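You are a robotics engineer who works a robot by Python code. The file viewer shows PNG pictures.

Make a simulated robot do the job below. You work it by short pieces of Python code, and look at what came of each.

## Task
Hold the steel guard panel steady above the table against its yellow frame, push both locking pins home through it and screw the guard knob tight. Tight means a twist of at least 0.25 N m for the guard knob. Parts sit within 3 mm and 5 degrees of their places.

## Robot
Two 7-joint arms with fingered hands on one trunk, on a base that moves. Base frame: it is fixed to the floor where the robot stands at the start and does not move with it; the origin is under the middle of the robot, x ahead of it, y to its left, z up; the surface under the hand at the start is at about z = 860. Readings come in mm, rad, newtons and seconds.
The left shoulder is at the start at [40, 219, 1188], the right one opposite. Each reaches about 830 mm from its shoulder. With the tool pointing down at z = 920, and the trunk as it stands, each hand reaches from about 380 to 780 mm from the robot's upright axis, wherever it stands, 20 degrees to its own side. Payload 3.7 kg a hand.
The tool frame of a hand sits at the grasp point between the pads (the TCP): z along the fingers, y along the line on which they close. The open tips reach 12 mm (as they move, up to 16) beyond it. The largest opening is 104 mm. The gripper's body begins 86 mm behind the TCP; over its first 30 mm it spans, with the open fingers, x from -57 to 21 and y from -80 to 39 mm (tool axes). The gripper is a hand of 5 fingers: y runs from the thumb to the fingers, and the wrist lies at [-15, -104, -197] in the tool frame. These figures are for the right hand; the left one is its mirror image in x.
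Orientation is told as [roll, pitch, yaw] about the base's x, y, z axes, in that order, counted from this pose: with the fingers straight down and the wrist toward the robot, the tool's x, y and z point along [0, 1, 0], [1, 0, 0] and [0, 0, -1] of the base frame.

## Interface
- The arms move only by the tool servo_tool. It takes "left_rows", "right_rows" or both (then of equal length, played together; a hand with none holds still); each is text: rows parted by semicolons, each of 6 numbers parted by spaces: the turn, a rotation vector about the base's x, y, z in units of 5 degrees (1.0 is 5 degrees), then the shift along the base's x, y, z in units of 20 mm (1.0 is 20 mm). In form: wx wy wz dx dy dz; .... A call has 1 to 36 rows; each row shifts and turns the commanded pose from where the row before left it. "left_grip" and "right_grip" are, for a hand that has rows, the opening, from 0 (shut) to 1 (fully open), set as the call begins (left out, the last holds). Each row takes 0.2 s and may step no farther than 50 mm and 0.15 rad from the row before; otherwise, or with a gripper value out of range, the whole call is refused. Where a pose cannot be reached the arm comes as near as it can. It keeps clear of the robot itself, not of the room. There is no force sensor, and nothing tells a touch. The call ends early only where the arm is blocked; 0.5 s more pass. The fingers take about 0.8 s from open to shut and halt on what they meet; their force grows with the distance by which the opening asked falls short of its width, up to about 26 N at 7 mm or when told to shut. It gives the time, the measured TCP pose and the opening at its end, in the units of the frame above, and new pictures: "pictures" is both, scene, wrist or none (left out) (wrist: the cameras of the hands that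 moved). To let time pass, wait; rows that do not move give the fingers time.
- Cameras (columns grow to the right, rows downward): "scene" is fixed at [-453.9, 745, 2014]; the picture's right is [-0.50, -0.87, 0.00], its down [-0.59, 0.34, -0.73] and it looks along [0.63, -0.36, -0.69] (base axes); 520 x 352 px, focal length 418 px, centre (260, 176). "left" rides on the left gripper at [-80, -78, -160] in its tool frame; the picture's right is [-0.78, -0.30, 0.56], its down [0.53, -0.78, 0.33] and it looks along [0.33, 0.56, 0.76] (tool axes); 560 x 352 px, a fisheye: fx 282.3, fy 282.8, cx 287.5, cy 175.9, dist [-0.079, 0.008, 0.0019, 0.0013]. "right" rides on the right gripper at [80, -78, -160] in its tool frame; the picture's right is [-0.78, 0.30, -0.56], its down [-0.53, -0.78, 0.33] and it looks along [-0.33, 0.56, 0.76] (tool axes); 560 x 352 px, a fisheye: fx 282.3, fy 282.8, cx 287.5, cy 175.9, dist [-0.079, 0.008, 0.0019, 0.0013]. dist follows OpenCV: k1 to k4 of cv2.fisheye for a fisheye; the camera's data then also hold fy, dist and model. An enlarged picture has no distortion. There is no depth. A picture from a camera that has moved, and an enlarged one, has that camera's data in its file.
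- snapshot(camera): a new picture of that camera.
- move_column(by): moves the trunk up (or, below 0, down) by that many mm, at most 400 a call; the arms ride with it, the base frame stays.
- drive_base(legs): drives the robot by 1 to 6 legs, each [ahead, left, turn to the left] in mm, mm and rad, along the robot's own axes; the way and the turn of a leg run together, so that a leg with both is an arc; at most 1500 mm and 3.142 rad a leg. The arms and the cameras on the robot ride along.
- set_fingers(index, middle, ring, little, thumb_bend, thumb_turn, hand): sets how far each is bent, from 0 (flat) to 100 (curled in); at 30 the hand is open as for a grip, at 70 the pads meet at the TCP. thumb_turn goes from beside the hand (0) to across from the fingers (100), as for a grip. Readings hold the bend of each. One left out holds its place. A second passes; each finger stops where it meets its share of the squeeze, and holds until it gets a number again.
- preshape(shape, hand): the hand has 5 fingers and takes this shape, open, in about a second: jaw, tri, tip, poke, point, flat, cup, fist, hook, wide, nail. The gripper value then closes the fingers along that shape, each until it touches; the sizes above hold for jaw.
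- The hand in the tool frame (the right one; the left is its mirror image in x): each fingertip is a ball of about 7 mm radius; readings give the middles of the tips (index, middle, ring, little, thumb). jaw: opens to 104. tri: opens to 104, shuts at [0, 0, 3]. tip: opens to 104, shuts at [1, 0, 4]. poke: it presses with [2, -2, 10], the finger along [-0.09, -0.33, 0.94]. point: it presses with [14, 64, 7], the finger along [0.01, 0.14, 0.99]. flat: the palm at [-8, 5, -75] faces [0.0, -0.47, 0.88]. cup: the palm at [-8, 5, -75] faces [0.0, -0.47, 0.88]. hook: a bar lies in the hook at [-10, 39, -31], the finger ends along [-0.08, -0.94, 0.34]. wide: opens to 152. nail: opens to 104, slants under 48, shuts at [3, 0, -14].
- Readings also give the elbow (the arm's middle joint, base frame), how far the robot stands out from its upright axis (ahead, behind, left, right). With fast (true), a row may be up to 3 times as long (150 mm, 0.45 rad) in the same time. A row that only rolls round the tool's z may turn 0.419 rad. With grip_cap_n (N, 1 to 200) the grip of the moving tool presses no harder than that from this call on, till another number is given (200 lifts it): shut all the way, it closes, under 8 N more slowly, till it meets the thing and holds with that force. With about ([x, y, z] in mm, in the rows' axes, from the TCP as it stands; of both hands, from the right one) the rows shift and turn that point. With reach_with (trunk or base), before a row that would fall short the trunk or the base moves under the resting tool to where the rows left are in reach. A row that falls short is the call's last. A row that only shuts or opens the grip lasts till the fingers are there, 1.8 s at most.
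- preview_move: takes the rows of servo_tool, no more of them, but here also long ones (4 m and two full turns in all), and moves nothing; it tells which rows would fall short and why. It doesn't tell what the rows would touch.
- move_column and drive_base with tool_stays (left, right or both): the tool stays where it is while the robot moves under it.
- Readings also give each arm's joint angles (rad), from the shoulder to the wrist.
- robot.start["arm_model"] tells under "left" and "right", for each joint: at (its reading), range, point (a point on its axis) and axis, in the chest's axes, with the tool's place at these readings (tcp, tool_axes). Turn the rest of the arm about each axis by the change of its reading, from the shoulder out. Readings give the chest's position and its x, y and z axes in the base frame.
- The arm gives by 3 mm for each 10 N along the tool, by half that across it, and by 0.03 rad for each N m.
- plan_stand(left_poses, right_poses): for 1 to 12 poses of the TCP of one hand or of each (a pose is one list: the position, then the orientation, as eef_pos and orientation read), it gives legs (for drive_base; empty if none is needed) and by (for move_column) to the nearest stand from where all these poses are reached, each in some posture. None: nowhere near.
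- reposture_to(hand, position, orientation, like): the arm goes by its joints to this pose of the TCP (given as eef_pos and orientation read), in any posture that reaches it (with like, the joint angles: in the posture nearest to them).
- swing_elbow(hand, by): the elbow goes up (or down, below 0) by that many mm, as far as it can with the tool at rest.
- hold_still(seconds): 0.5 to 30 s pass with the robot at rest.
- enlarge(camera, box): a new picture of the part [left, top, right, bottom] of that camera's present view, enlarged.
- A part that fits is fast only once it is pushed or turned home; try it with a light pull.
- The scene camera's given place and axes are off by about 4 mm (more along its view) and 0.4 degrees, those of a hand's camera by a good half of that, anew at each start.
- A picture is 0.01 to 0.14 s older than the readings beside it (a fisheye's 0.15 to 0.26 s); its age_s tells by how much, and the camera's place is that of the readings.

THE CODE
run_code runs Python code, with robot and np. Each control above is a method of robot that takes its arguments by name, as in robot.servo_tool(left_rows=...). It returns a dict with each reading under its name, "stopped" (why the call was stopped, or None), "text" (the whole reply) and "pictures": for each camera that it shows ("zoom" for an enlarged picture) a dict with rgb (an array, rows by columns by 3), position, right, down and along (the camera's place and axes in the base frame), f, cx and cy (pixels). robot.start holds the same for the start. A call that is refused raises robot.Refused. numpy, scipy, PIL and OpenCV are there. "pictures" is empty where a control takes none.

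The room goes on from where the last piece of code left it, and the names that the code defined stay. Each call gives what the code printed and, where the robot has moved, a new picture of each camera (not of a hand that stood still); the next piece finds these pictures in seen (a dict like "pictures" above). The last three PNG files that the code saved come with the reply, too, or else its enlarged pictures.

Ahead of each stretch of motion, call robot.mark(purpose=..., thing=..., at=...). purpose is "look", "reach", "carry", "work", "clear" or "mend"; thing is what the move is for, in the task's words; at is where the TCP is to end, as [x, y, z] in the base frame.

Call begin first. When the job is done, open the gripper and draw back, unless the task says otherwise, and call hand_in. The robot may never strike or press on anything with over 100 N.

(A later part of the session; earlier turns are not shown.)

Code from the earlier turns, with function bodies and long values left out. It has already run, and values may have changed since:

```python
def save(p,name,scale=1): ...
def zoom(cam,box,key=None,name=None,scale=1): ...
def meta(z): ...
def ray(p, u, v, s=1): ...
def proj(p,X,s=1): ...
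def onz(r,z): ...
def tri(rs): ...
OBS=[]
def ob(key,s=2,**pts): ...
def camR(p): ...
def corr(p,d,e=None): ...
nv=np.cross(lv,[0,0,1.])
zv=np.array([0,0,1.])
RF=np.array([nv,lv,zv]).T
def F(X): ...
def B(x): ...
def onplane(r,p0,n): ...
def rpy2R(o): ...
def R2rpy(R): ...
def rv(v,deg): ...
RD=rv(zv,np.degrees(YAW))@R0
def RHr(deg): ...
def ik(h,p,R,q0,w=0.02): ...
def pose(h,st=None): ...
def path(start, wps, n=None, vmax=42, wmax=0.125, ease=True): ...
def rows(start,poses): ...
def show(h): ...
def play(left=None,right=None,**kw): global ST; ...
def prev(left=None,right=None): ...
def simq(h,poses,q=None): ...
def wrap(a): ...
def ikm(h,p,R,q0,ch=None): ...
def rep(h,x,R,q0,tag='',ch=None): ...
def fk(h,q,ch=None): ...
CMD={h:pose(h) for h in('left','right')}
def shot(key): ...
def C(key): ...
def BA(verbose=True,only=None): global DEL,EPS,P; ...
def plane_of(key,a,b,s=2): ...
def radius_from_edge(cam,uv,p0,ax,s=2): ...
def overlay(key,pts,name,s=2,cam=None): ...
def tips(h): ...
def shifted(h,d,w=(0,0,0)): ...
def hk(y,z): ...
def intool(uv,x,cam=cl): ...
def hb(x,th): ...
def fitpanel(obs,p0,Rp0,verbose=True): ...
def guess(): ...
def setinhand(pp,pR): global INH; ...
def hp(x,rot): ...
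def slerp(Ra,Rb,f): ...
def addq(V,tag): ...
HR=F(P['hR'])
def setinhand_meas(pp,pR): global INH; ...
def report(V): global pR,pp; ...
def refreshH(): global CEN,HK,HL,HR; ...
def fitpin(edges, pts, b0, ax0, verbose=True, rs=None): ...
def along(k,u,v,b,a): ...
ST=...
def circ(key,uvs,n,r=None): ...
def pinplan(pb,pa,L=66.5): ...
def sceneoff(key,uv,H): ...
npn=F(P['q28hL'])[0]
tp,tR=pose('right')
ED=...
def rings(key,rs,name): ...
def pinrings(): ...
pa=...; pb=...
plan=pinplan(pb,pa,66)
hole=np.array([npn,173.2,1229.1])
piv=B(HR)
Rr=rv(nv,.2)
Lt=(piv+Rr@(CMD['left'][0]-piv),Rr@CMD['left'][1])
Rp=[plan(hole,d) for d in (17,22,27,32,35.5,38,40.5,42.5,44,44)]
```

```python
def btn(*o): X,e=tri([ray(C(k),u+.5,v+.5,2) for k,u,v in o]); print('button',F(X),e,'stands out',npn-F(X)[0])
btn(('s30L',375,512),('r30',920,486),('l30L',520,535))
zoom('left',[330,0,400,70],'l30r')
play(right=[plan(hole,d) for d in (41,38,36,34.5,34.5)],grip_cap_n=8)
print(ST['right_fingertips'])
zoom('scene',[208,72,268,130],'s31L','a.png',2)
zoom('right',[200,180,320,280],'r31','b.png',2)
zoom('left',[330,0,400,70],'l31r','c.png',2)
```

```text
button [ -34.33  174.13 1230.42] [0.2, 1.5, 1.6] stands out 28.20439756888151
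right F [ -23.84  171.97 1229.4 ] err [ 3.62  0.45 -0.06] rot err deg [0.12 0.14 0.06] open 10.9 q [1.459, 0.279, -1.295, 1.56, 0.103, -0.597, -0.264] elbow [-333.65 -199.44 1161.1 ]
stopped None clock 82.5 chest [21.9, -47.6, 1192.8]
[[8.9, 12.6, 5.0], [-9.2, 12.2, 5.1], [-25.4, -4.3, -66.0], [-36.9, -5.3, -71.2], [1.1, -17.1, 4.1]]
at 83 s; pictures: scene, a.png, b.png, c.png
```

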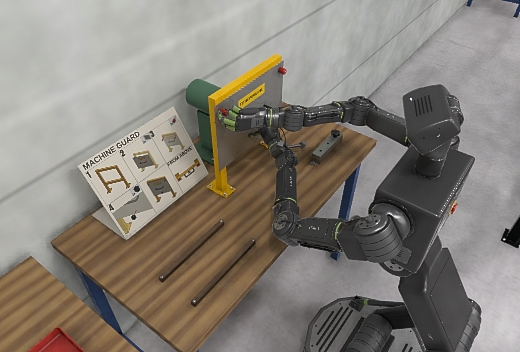

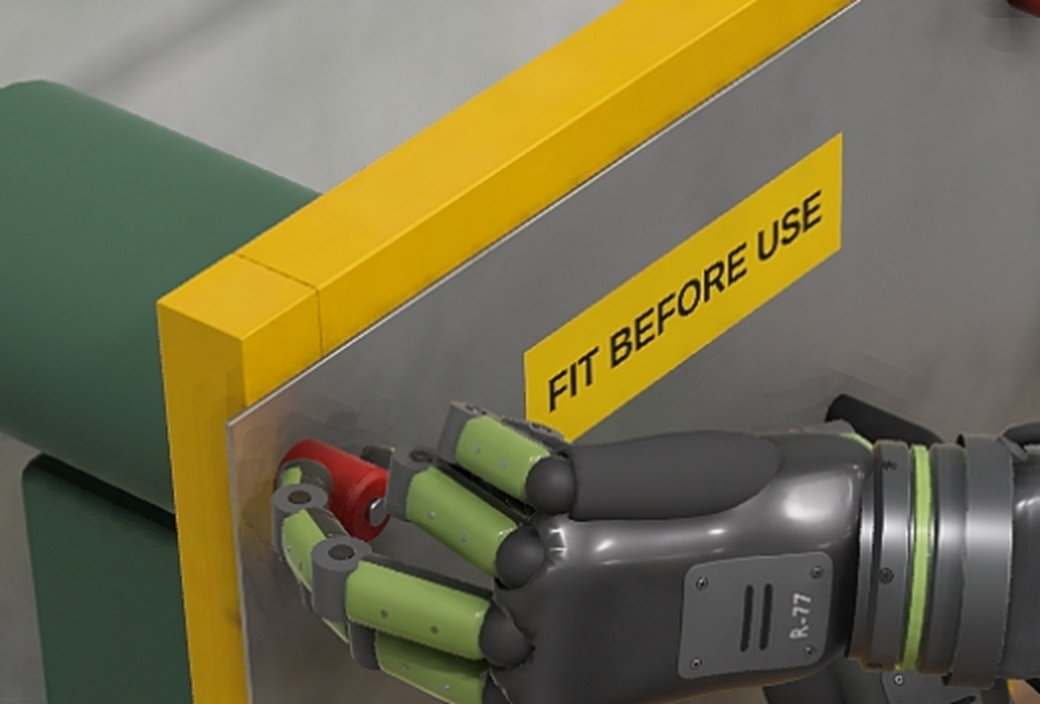

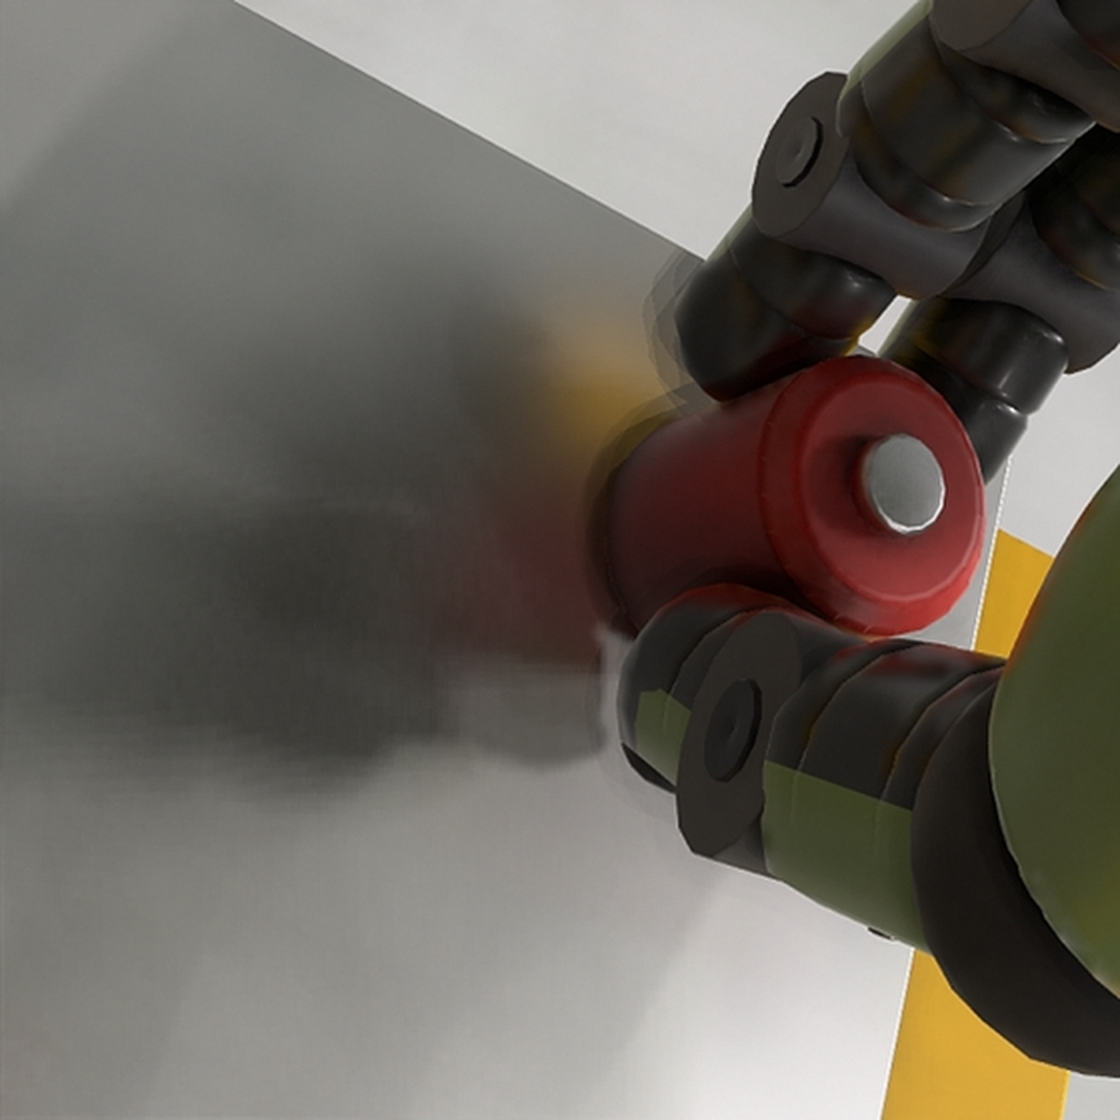

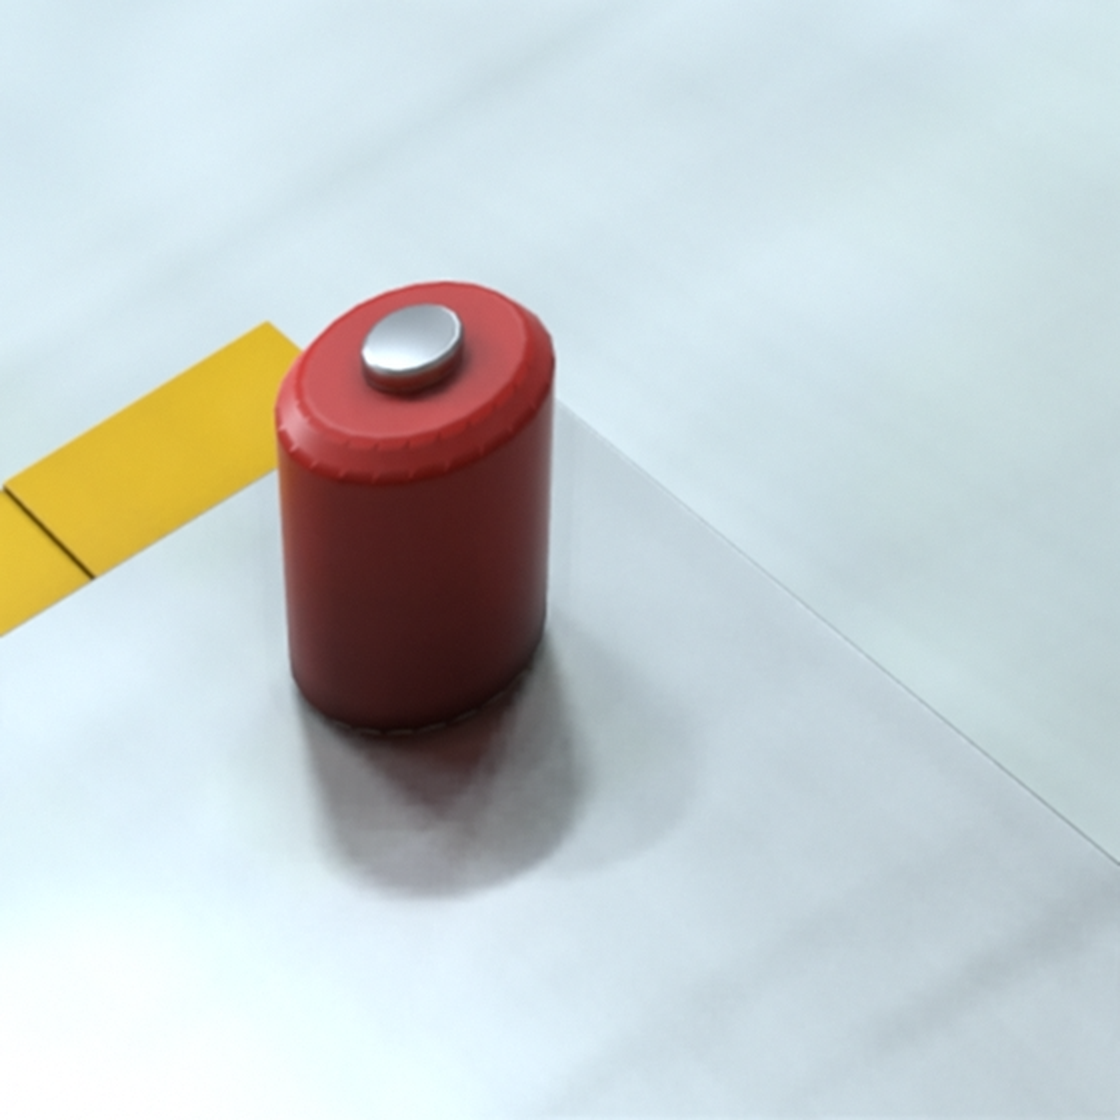

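```python
RK=rv(zv,-26.5)@RD
gk=B([-191.6,-338,922]); Ra=CMD['right'][1]
Rp=[plan(hole,37)]*2+path(plan(hole,37),[(B([-72,170,1232]),Ra),(B([-118,40,1250]),Ra),(B([-150,-140,1225]),slerp(Ra,RK,.15)),(B([-185,-295,1100]),slerp(Ra,RK,.65)),(B([-191.6,-336,985]),RK),(gk,RK)])
print(len(Rp)); prev(right=Rp)
for p,R in Rp[::4]: print(F(p).round(),'cam',F(p+R@[80,-78,-160]).round())
```

```text
33
every row is in reach
right fingertips at the last pose, as now bent (base frame): [[649.0, -237.0, 916.0], [648.0, -255.0, 916.0], [631.0, -270.0, 987.0], [629.0, -282.0, 992.0], [619.0, -244.0, 918.0]]
[ -25.  172. 1229.] cam [-181.   98. 1138.]
[ -93.  145. 1238.] cam [-248.   72. 1146.]
[-130.  -18. 1247.] cam [-294.  -75. 1158.]
[-152. -151. 1221.] cam [-334. -159. 1150.]
[-169. -225. 1181.] cam [-353. -167. 1154.]
[-181. -276. 1128.] cam [-342. -170. 1159.]
[-188. -309. 1075.] cam [-303. -182. 1167.]
[-191. -332. 1017.] cam [-248. -214. 1162.]
[-192. -338.  922.] cam [-226. -232. 1082.]
at 83 s; pictures: scene
```

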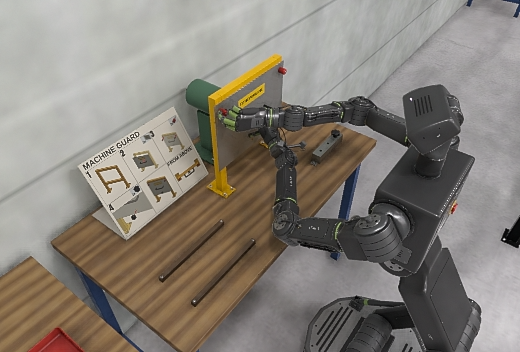

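```python
robot.mark(purpose='reach',thing='guard knob',at=gk.round().tolist())
play(right=Rp,right_grip=0.6)
print(ST['right_fingertips'])
zoom('scene',[208,50,310,130],'s32','a.png',2)
zoom('right',[200,140,340,300],'r32','b.png',2)
zoom('scene',[300,110,360,168],'s32k','c.png',2)
```

```text
right F [-189.2  -337.27  920.7 ] err [ 2.4   0.73 -1.3 ] rot err deg [ 0.03  0.31 -0.08] open 63.8 q [1.005, 1.307, -1.136, 1.868, 0.827, -1.182, 1.127] elbow [-555.22 -431.82 1145.2 ]
stopped None clock 90.2 chest [20.6, -50.0, 1190.8]
[[8.8, 37.4, 4.6], [-9.1, 38.5, 4.1], [-25.3, -7.7, -56.0], [-36.4, -8.4, -62.1], [0.2, -40.5, 3.5]]
at 90 s; pictures: scene, right, a.png, b.png, c.png
```

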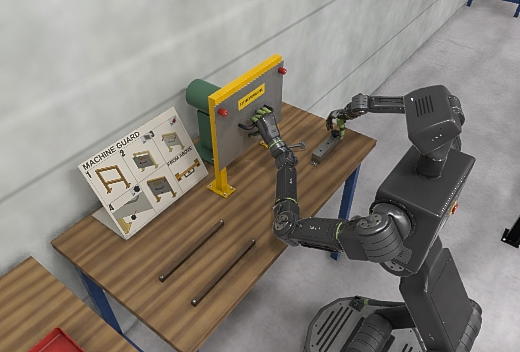

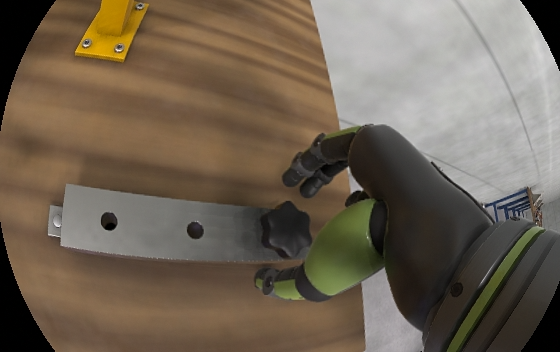

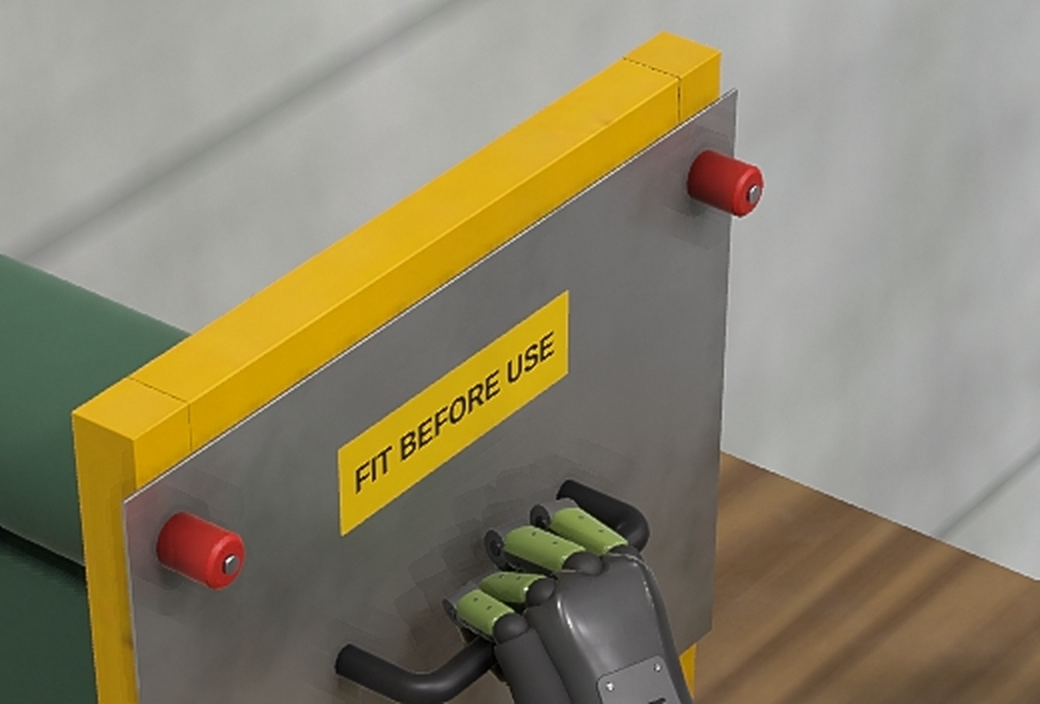

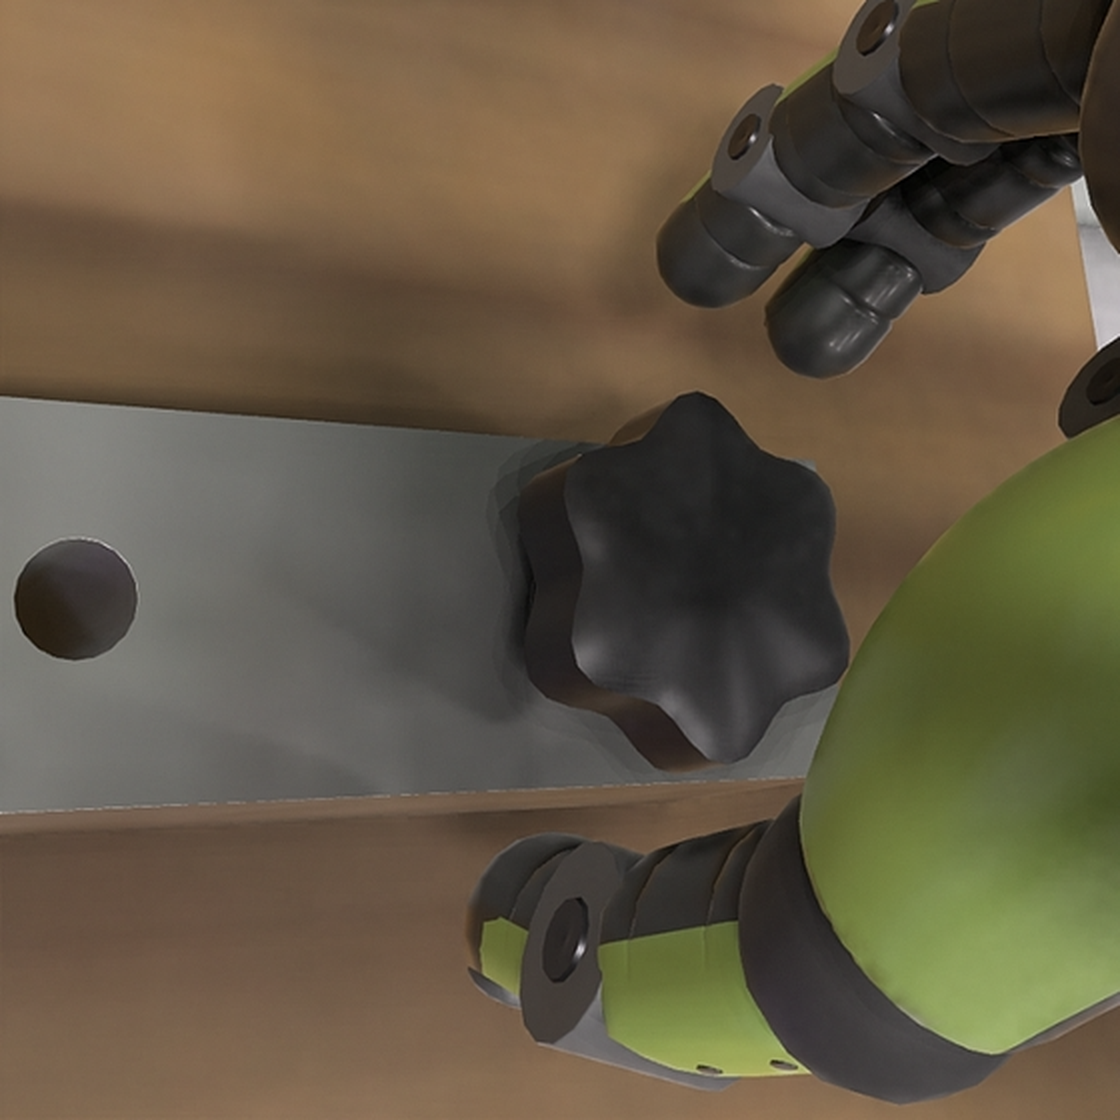

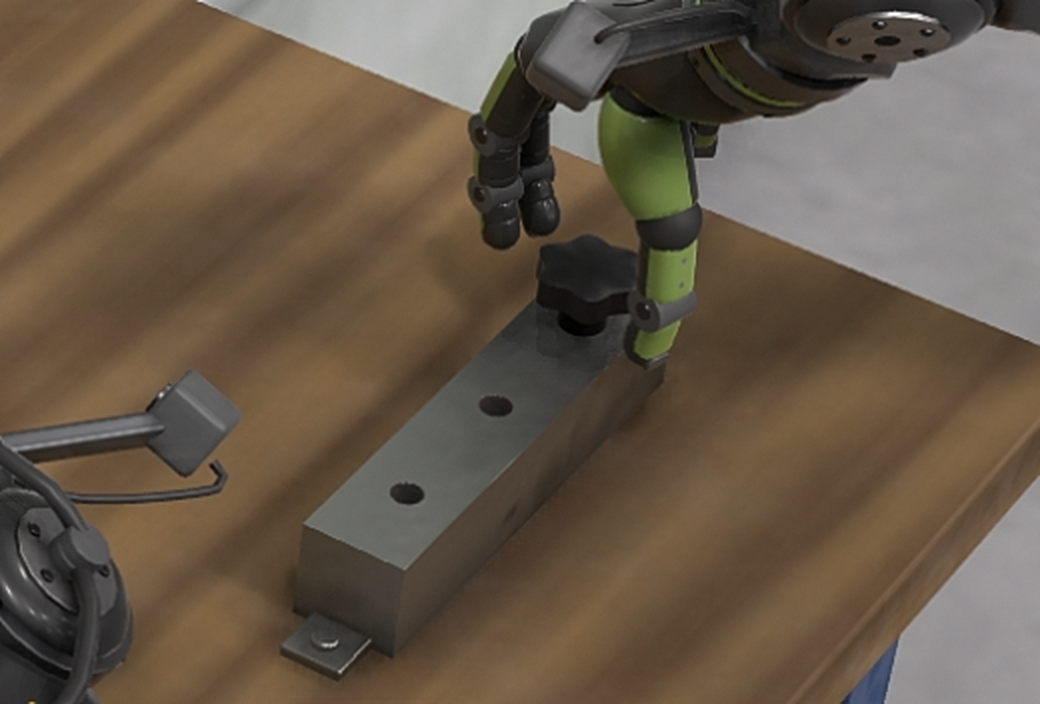

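```python
ob('r32',rkh2=(76,598)); ob('s32k',rkh2=(496,405),rkh1=(407,493),rb=(325,637),rk1=(404,570),rk2=(303,524)); ob('r26',rkh1=(160,415),pin2=(852,677)); ob('r5',rkh1=(147,806))
LOB=[(697,392),(827,480),(846,660),(730,764),(579,668),(571,472)]
for i,uv in enumerate(LOB): ob('r32',**{'lobe%d'%i:uv})
for i,uv in enumerate([(923,433),(982,474),(987,549),(931,588),(864,553),(857,468)]): ob('r_rack',**{'lobe%d'%i:uv})
for i,uv in zip((0,1,2,3,4,5),[(602,153),(651,140),(702,156),(702,195),(656,208),(603,188)]): pass
BA(only=['knob','rkh1','rkh2','pin2','rk1']+['lobe%d'%i for i in range(6)]); refreshH()
kz=P['knob'][2]
L_=np.array([F(onz(ray(C('r32'),u+.5,v+.5,2),kz)) for u,v in LOB]); cK=L_.mean(0); print(cK,np.linalg.norm((L_-cK)[:,:2],axis=1),np.degrees(np.arctan2((L_-cK)[:,1],(L_-cK)[:,0]))%60)
tp,tR=pose('right'); print('in tool',tR.T@(B(cK)-tp))
for uv in [(522,510),(527,650),(680,772)]:
    o,d=ray(C('r32'),*uv,2)
print([F(onplane(ray(C('r32'),*uv,2),B(L_[i]),np.cross(zv,np.cross(B(L_[i])-C('r32')['position'],zv))))[2] for uv,i in [((531,672),4),((686,772),3)]])
```

```text
[[-6.34  1.42 11.28  0.16 -0.12 -0.46]
 [-1.88  1.99 -1.42  0.07  0.26  0.04]
 [-4.99 -0.77 -0.08  0.03 -0.11 -0.14]]
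l [0.02 0.18 0.02] [-0.04 -0.    0.03]
l [-0.89 -0.14 -0.45] [-0.03  0.11  0.  ]
l [-0.03  0.65  0.04] [0.09 0.02 0.02]
l [-0.3  -0.11 -1.21] [-0.01  0.13  0.  ]
l [0.08 0.47 0.31] [ 0.09 -0.03  0.07]
l [-0.26 -0.49  0.17] [ 0.05 -0.06 -0.06]
l [-0.57 -0.27 -0.11] [-0.19 -0.01 -0.06]
l [ 0.18 -0.23 -0.12] [ 0.04  0.05 -0.02]
l [-0.53 -0.18  0.41] [ 0.01 -0.13 -0.03]
l [-0.02 -0.09  0.1 ] [ 0.02 -0.02 -0.  ]
r [-0.11  0.5  -0.57] [ 0.09  0.07 -0.02]
r [0.13 0.28 0.26] [ 0.   -0.04  0.01]
r [ 0.23 -0.37  0.46] [ 0.04 -0.   -0.03]
r [-0.12 -0.11  0.27] [ 0.    0.01 -0.01]
r [1.22 0.16 0.26] [ 0.02 -0.15  0.02]
r [ 0.18 -0.02 -0.07] [ 0.02 -0.02 -0.01]
r [ 0.54 -0.1   0.44] [-0.03 -0.06  0.01]
r [-0.47  0.69 -0.35] [0.04 0.05 0.03]
r [ 0.05  0.32 -0.09] [-0.02 -0.01  0.02]
r [ 0.24 -0.52  0.19] [ 0.05 -0.01 -0.05]
r [-0.15 -0.02  0.06] [-0.02 -0.03  0.01]
r [ 0.58 -0.43 -0.81] [-0.    0.11 -0.07]
r [0.16 0.01 0.08] [-0.02 -0.01  0.04]
rms 0.3998676419128023 [('r_frame', 'tip', array([-0.9,  1.5])), ('r_panel', 'topRj', array([ 0.1, -1.5])), ('r20w', 'q20labBL', array([-1. , -0.6])), ('r_rack', 'lobe2', array([-1.1,  2. ])), ('r_rack', 'lobe3', array([-2.1,  1.1])), ('r_rack', 'lobe4', array([ 1.2, -0.5])), ('r_rack', 'lobe5', array([ 1.5, -3.7]))]
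knob [-192.66 -334.55  924.7 ]
lobe0 [-173.03 -333.79  925.95]
lobe1 [-182.06 -349.84  927.12]
lobe2 [-201.39 -352.18  924.42]
lobe3 [-211.8  -337.38  921.7 ]
lobe4 [-200.28 -327.27  908.61]
lobe5 [-184.49 -314.02  931.17]
pin2 [-192.49 -275.25  927.9 ]
rk1 [-212.59 -180.8   900.22]
rkh1 [-192.66 -215.91  900.19]
rkh2 [-192.53 -275.01  900.93]
[-192.13 -334.86  924.7 ] [19.54 20.04 19.41 19.98 20.02 19.35] [0.51 2.3  1.   0.74 1.12 0.65]
in tool [ 0.83 -3.71 -3.99]
[np.float64(915.319996458323), np.float64(916.4736482158614)]
at 90 s; pictures: none, as the robot has not moved
```

```python
OBS[:]=[o for o in OBS if not o[1].startswith('lobe')]
BA(verbose=False); refreshH()
p,R=CMD['right']; g=(p+R@[.5,-3.2,-2],rv(zv,-2.5)@R)
play(right=[g,g])
play(right=[g]*3,right_grip=0,grip_cap_n=12)
print(ST['right_fingertips'])
zoom('right',[200,140,340,300],'r33','b.png',2)
tp,tR=pose('left'); pc=B([-6,4,1119]); Rp_=RF
for l in (-60,-25,0,35): print(l,tR.T@(pc+Rp_@[-44.5,l,0]-tp))
print('panel normal in tool',tR.T@nv,'up',tR.T@zv)
```

```text
right F [-192.26 -336.27  923.3 ] err [ 1.98 -0.15 -0.7 ] rot err deg [-0.01  0.33  0.01] open 63.8 q [1.009, 1.302, -1.133, 1.881, 0.813, -1.225, 1.178] elbow [-550.69 -431.92 1143.2 ]
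stopped None clock 90.7 chest [20.6, -49.8, 1190.8]
right F [-192.3  -336.37  922.9 ] err [ 1.94 -0.24 -1.1 ] rot err deg [0.17 0.43 0.01] open 31.3 q [1.009, 1.302, -1.133, 1.881, 0.813, -1.225, 1.178] elbow [-550.69 -431.92 1143.2 ]
stopped None clock 92.8 chest [20.6, -49.9, 1190.8]
[[8.8, 19.9, 4.2], [-7.9, 22.1, 4.5], [-24.6, -7.1, -60.8], [-36.4, -6.3, -67.2], [-0.4, -25.9, 2.9]]
-60 [-40.97  14.04 -42.09]
-25 [ -7.42  10.52 -51.43]
0 [ 16.54   8.01 -58.09]
35 [ 50.09   4.5  -67.43]
panel normal in tool [0.28 0.13 0.95] up [ 0.06  0.99 -0.15]
at 93 s; pictures: scene, right, b.png
```

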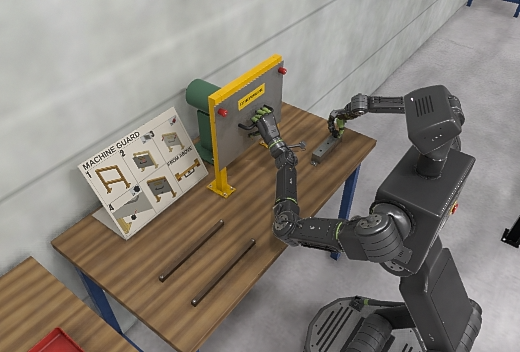

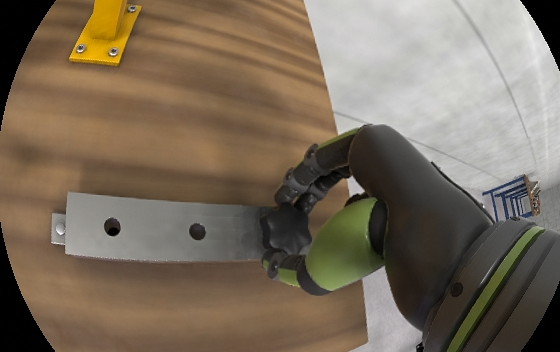

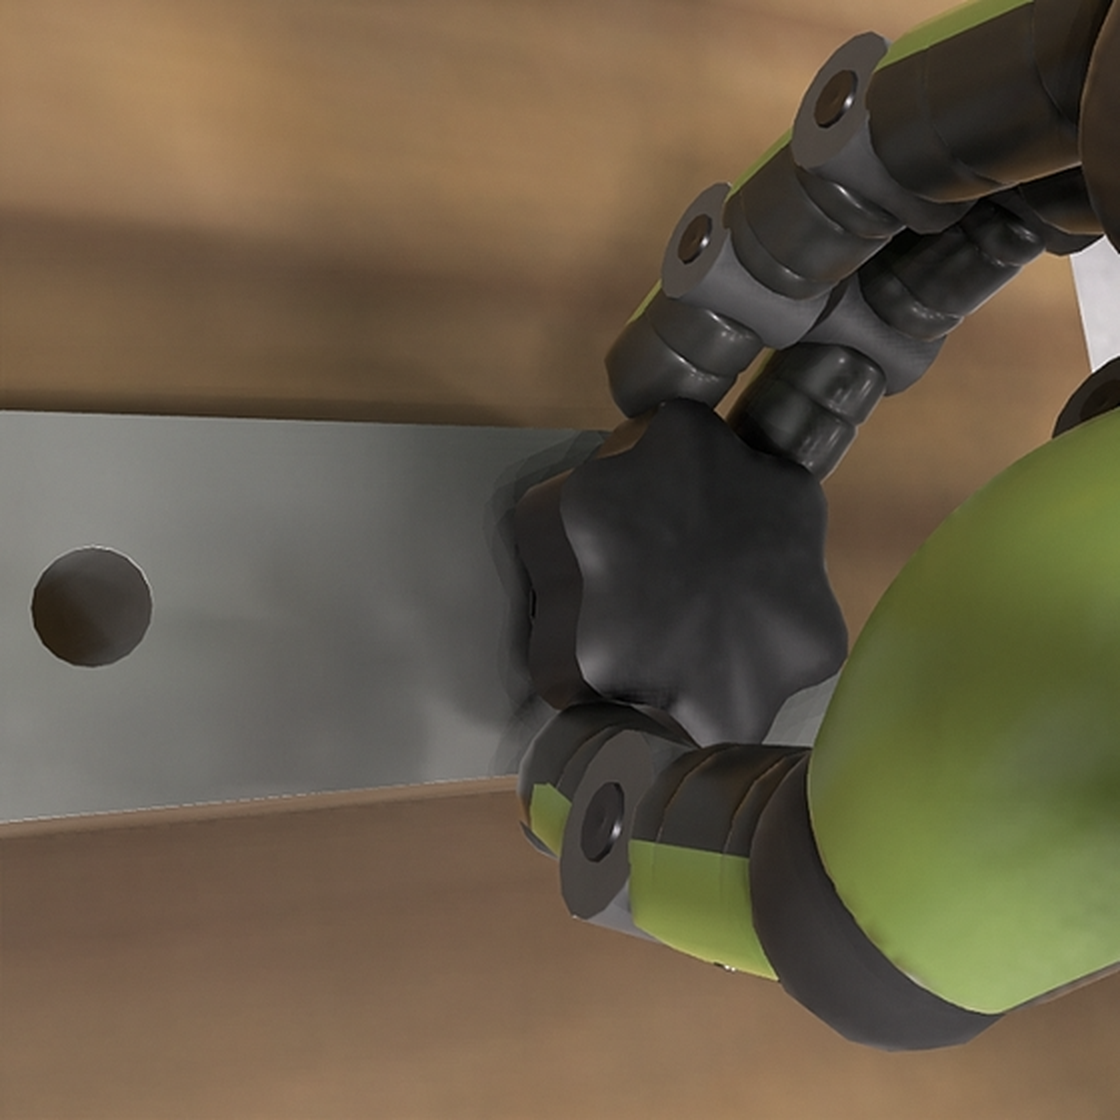

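```python
robot.mark(purpose='clear',thing='steel guard panel',at=B([-200,260,1130]).round().tolist())
ST=robot.set_fingers(index=83,middle=87,ring=89,little=82,thumb_bend=5,thumb_turn=14,hand='left'); show('left'); print(ST['left_fingertips'],ST['left_bend'],ST['left_opening'],ST['left_shape'])
zoom('scene',[230,100,300,165],'s34','a.png',2)
zoom('left',[200,110,420,350],'l34','b.png',2)
```

```text
left F [   1.78  -26.04 1108.6 ] err [-0.61 -1.6   6.45] rot err deg [-0.44  0.4   0.1 ] open 53.1 q [0.965, -0.002, -1.103, 1.15, -1.407, -0.717, 1.95] elbow [-374.45  289.   1018.8 ]
[[-4.8, -8.2, -31.5], [9.2, -11.1, -36.3], [23.5, -17.5, -44.3], [36.7, -9.7, -45.8], [-8.1, -71.6, -2.7]] [86.0, 88.0, 91.0, 87.0, 21.0, 92.0] 53.1 fingers
at 94 s; pictures: scene, left, a.png, b.png
```

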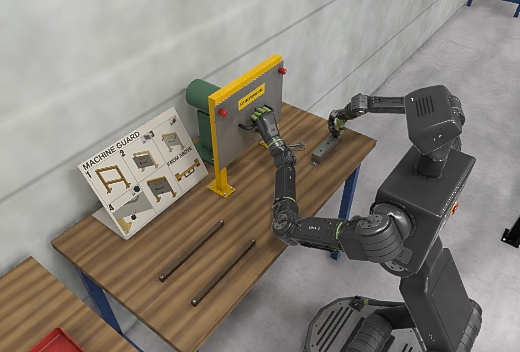

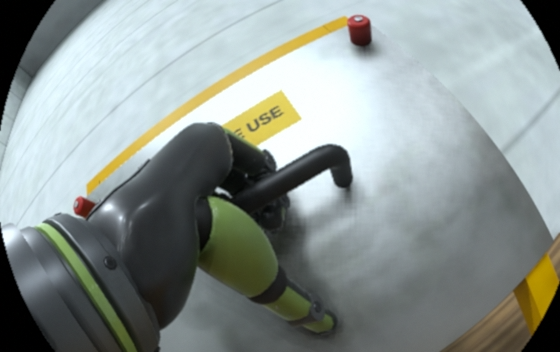

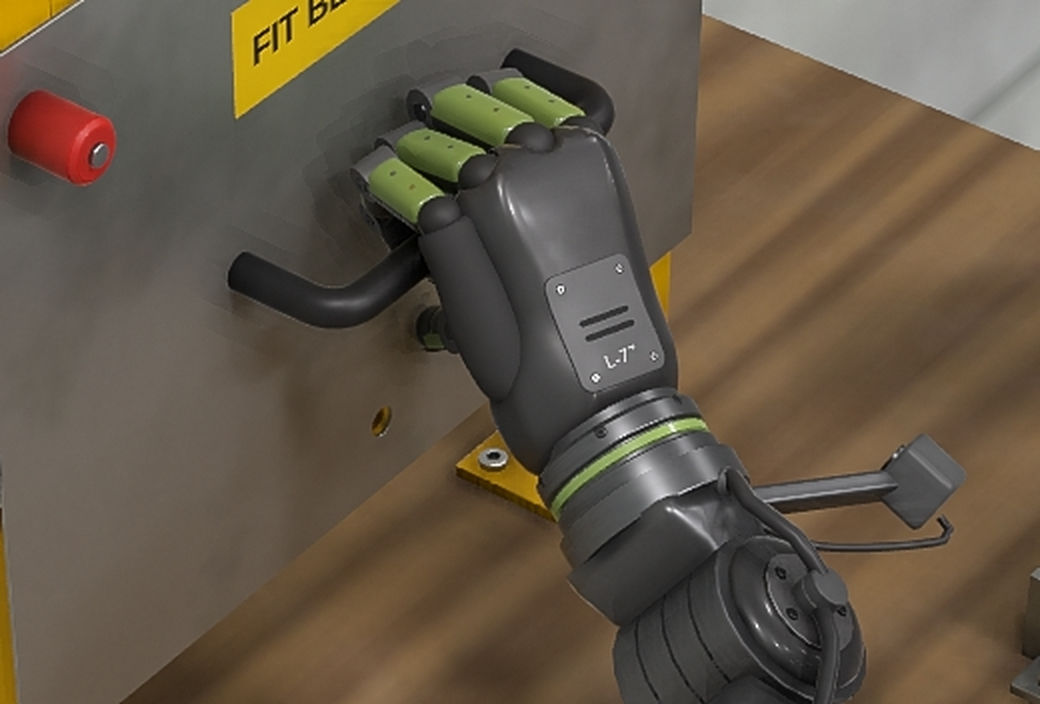

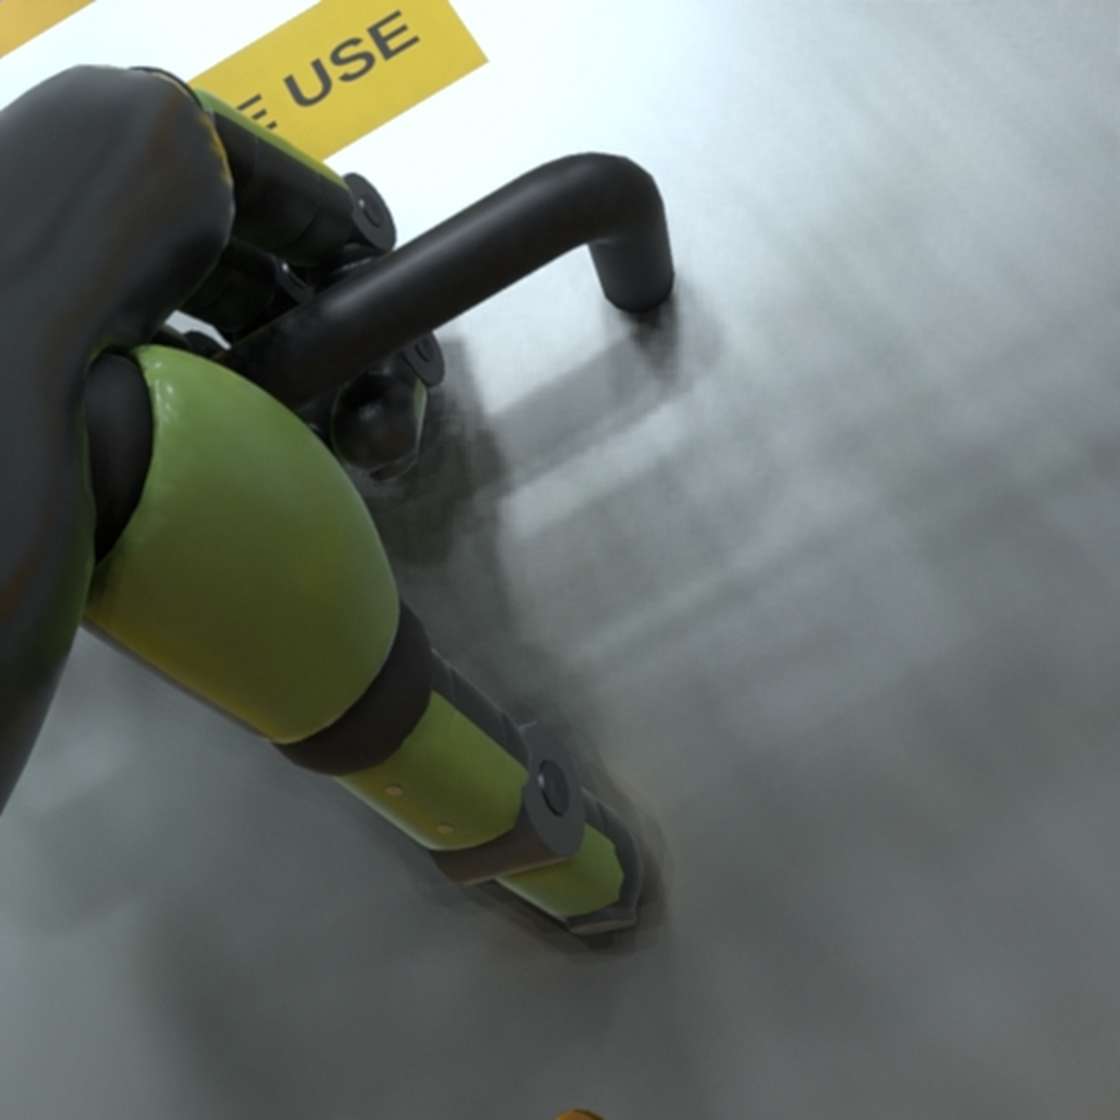

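```python
play(left=[shifted('left',[-d,0,-d/5]) for d in (3,7,11,14,16,16)])
print(ST['left_fingertips'],ST['left_bend'])
tp,tR=pose('left')
for l in (-60,-25,0,35): print(l,tR.T@(pc+Rp_@[-44.5,l,0]-tp))
zoom('scene',[230,100,300,165],'s35','a.png',2)
zoom('left',[200,110,420,350],'l35','b.png',2)
```

```text
left F [  -6.97  -25.1  1101.9 ] err [ 6.64 -0.66  2.95] rot err deg [-0.75  1.46  0.41] open 72.4 q [0.932, 0.01, -1.093, 1.213, -1.37, -0.728, 1.887] elbow [-380.11  294.82 1010.8 ]
stopped None clock 95.8 chest [22.2, -50.5, 1189.7]
[[-4.2, -13.7, -21.9], [8.4, -13.2, -33.0], [23.2, -16.9, -41.8], [35.1, -10.3, -30.6], [-73.8, -67.1, -29.1]] [83.0, 87.0, 89.0, 82.0, 17.0, 48.0]
-60 [-40.77  14.47 -35.65]
-25 [ -7.29  10.72 -45.13]
0 [ 16.63   8.05 -51.9 ]
35 [ 50.11   4.3  -61.37]
at 96 s; pictures: scene, left, a.png, b.png
```

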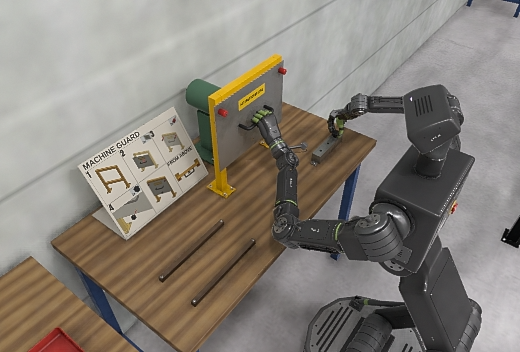

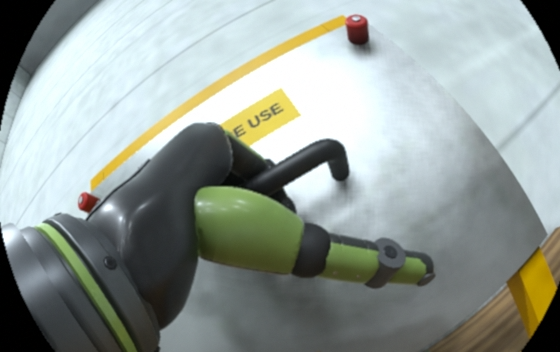

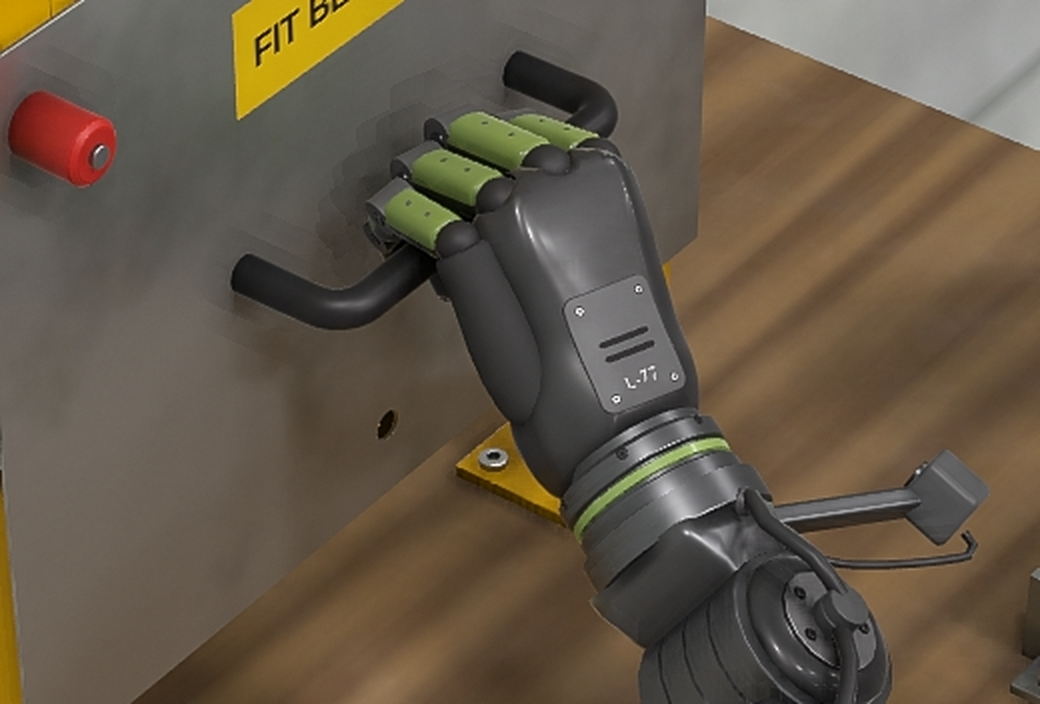

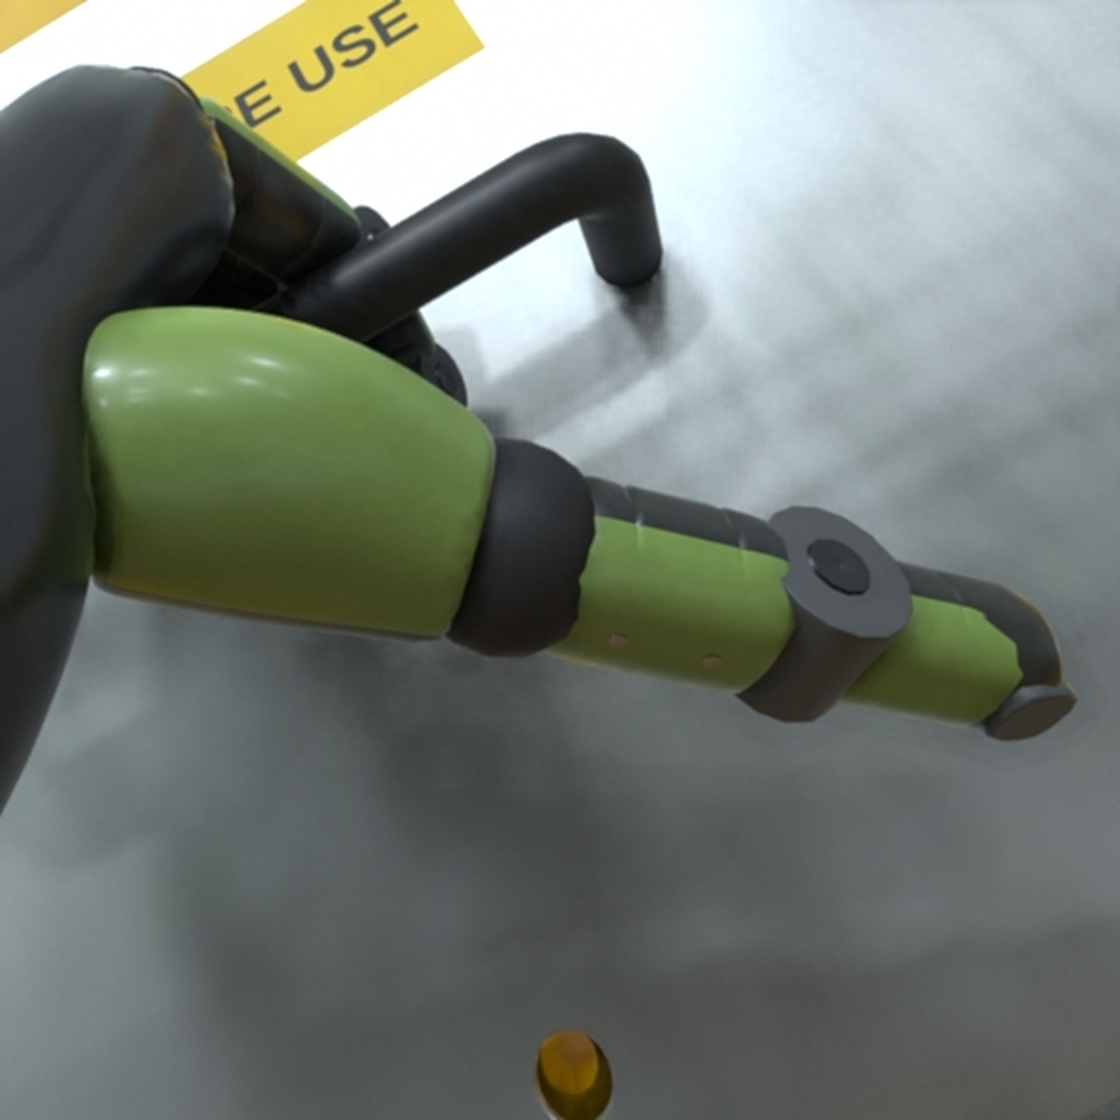

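```python
print(CMD.keys())
s=robot.snapshot(camera='scene')
print(s['text'])
```

```text
dict_keys(['left', 'right'])
taken
at 96 s; pictures: none, as the robot has not moved
```

```python
print({k:v for k,v in ST.items() if k not in('text','pictures')})
zoom('scene',[170,40,330,200],None,'a.png',2)
zoom('left',[0,0,560,352],None,'b.png',1)
zoom('right',[0,0,560,352],None,'c.png',1)
```

```text
{'stopped': None, 'clock': 95.8, 'left_eef_pos': [681.1, 113.7, 1101.9], 'left_orientation': [0.403, -1.401, -0.279], 'left_opening': 72.4, 'left_shape': 'fingers', 'left_bend': [83.0, 87.0, 89.0, 82.0, 17.0, 48.0], 'left_fingertips': [[-4.2, -13.7, -21.9], [8.4, -13.2, -33.0], [23.2, -16.9, -41.8], [35.1, -10.3, -30.6], [-73.8, -67.1, -29.1]], 'left_joint angles': [0.932, 0.01, -1.093, 1.213, -1.37, -0.728, 1.887], 'left_elbow': [211.8, 259.8, 1010.8], 'right_eef_pos': [635.4, -245.1, 922.4], 'right_orientation': [-0.002, 0.006, -0.1], 'right_opening': 30.9, 'right_shape': 'tri', 'right_bend': [60.0, 59.0, 100.0, 100.0, 56.0, 100.0], 'right_fingertips': [[8.8, 19.9, 4.2], [-7.9, 22.1, 4.5], [-25.0, -4.0, -64.5], [-37.3, -6.2, -70.6], [-0.4, -25.9, 2.9]], 'right_joint angles': [1.009, 1.304, -1.133, 1.885, 0.813, -1.223, 1.18], 'right_elbow': [343.7, -476.7, 1146.8], "left joints allow a turn about the tool's z of": [2.967, -0.873], 'trunk travel left (down, up)': [-429.0, 42.0], 'robot x, y, heading': [21.1, -50.4, 0.402], 'stands out': [666.0, 323.0, 280.0, 592.0], 'chest position': [22.2, -50.5, 1189.7], 'chest axes': [[0.9194, 0.3932, -0.0038], [-0.3932, 0.9194, 0.0025], [0.0045, -0.0008, 1.0]]}
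at 96 s; pictures: a.png, b.png, c.png
```

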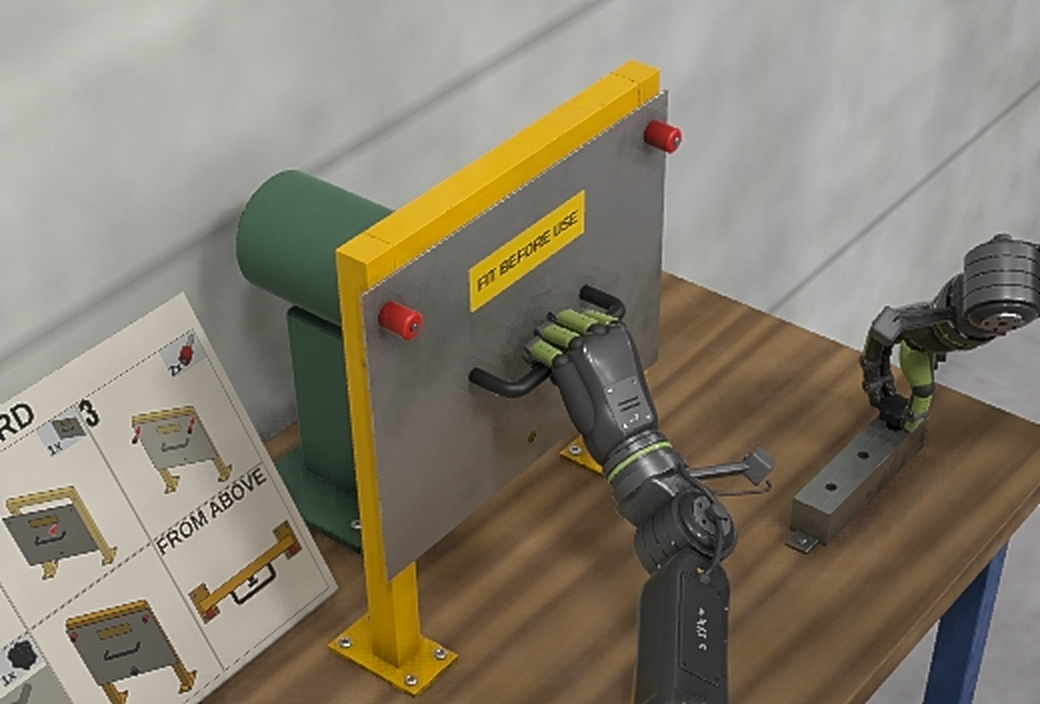

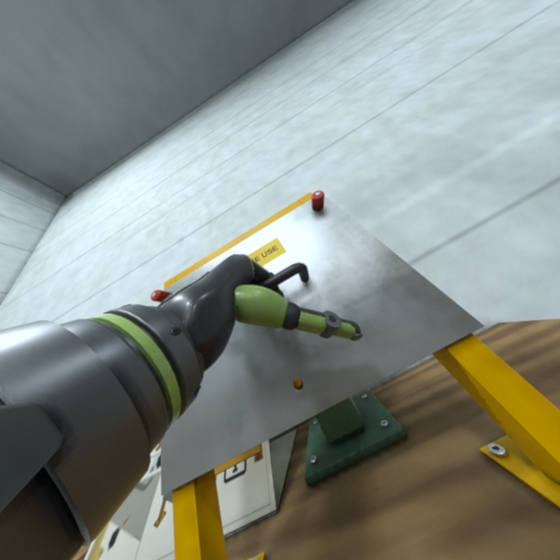

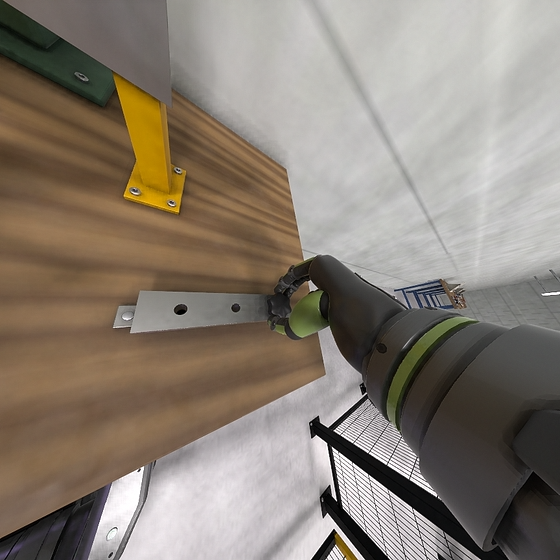

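```python
robot.mark(purpose='clear',thing='steel guard panel',at=B([-200,260,1130]).tolist())
ST=robot.set_fingers(index=74,middle=75,ring=76,little=72,thumb_bend=5,thumb_turn=14,hand='left')
show('left'); print(ST['left_bend'],ST['left_fingertips'])
for t in tips('left'): print(F(t))
zoom('scene',[215,70,295,150],None,'a.png',2)
```

```text
left F [  -9.61  -26.69 1103.7 ] err [ 4.   -2.25  4.75] rot err deg [-0.69  1.33  0.4 ] open 107.9 q [0.929, 0.012, -1.094, 1.218, -1.372, -0.73, 1.885] elbow [-382.12  290.67 1006.5 ]
[76.0, 77.0, 79.0, 73.0, 21.0, 14.0] [[-4.5, -7.2, -6.4], [9.5, -4.4, -9.2], [25.1, -9.7, -17.7], [40.0, 1.5, -15.9], [-103.7, -48.2, -66.9]]
[ -17.89  -28.48 1097.28]
[ -16.22  -14.63 1101.42]
[ -20.56    3.16 1098.56]
[ -13.18   15.72 1110.34]
[-108.79 -102.55 1059.43]
at 97 s; pictures: scene, left, a.png
```

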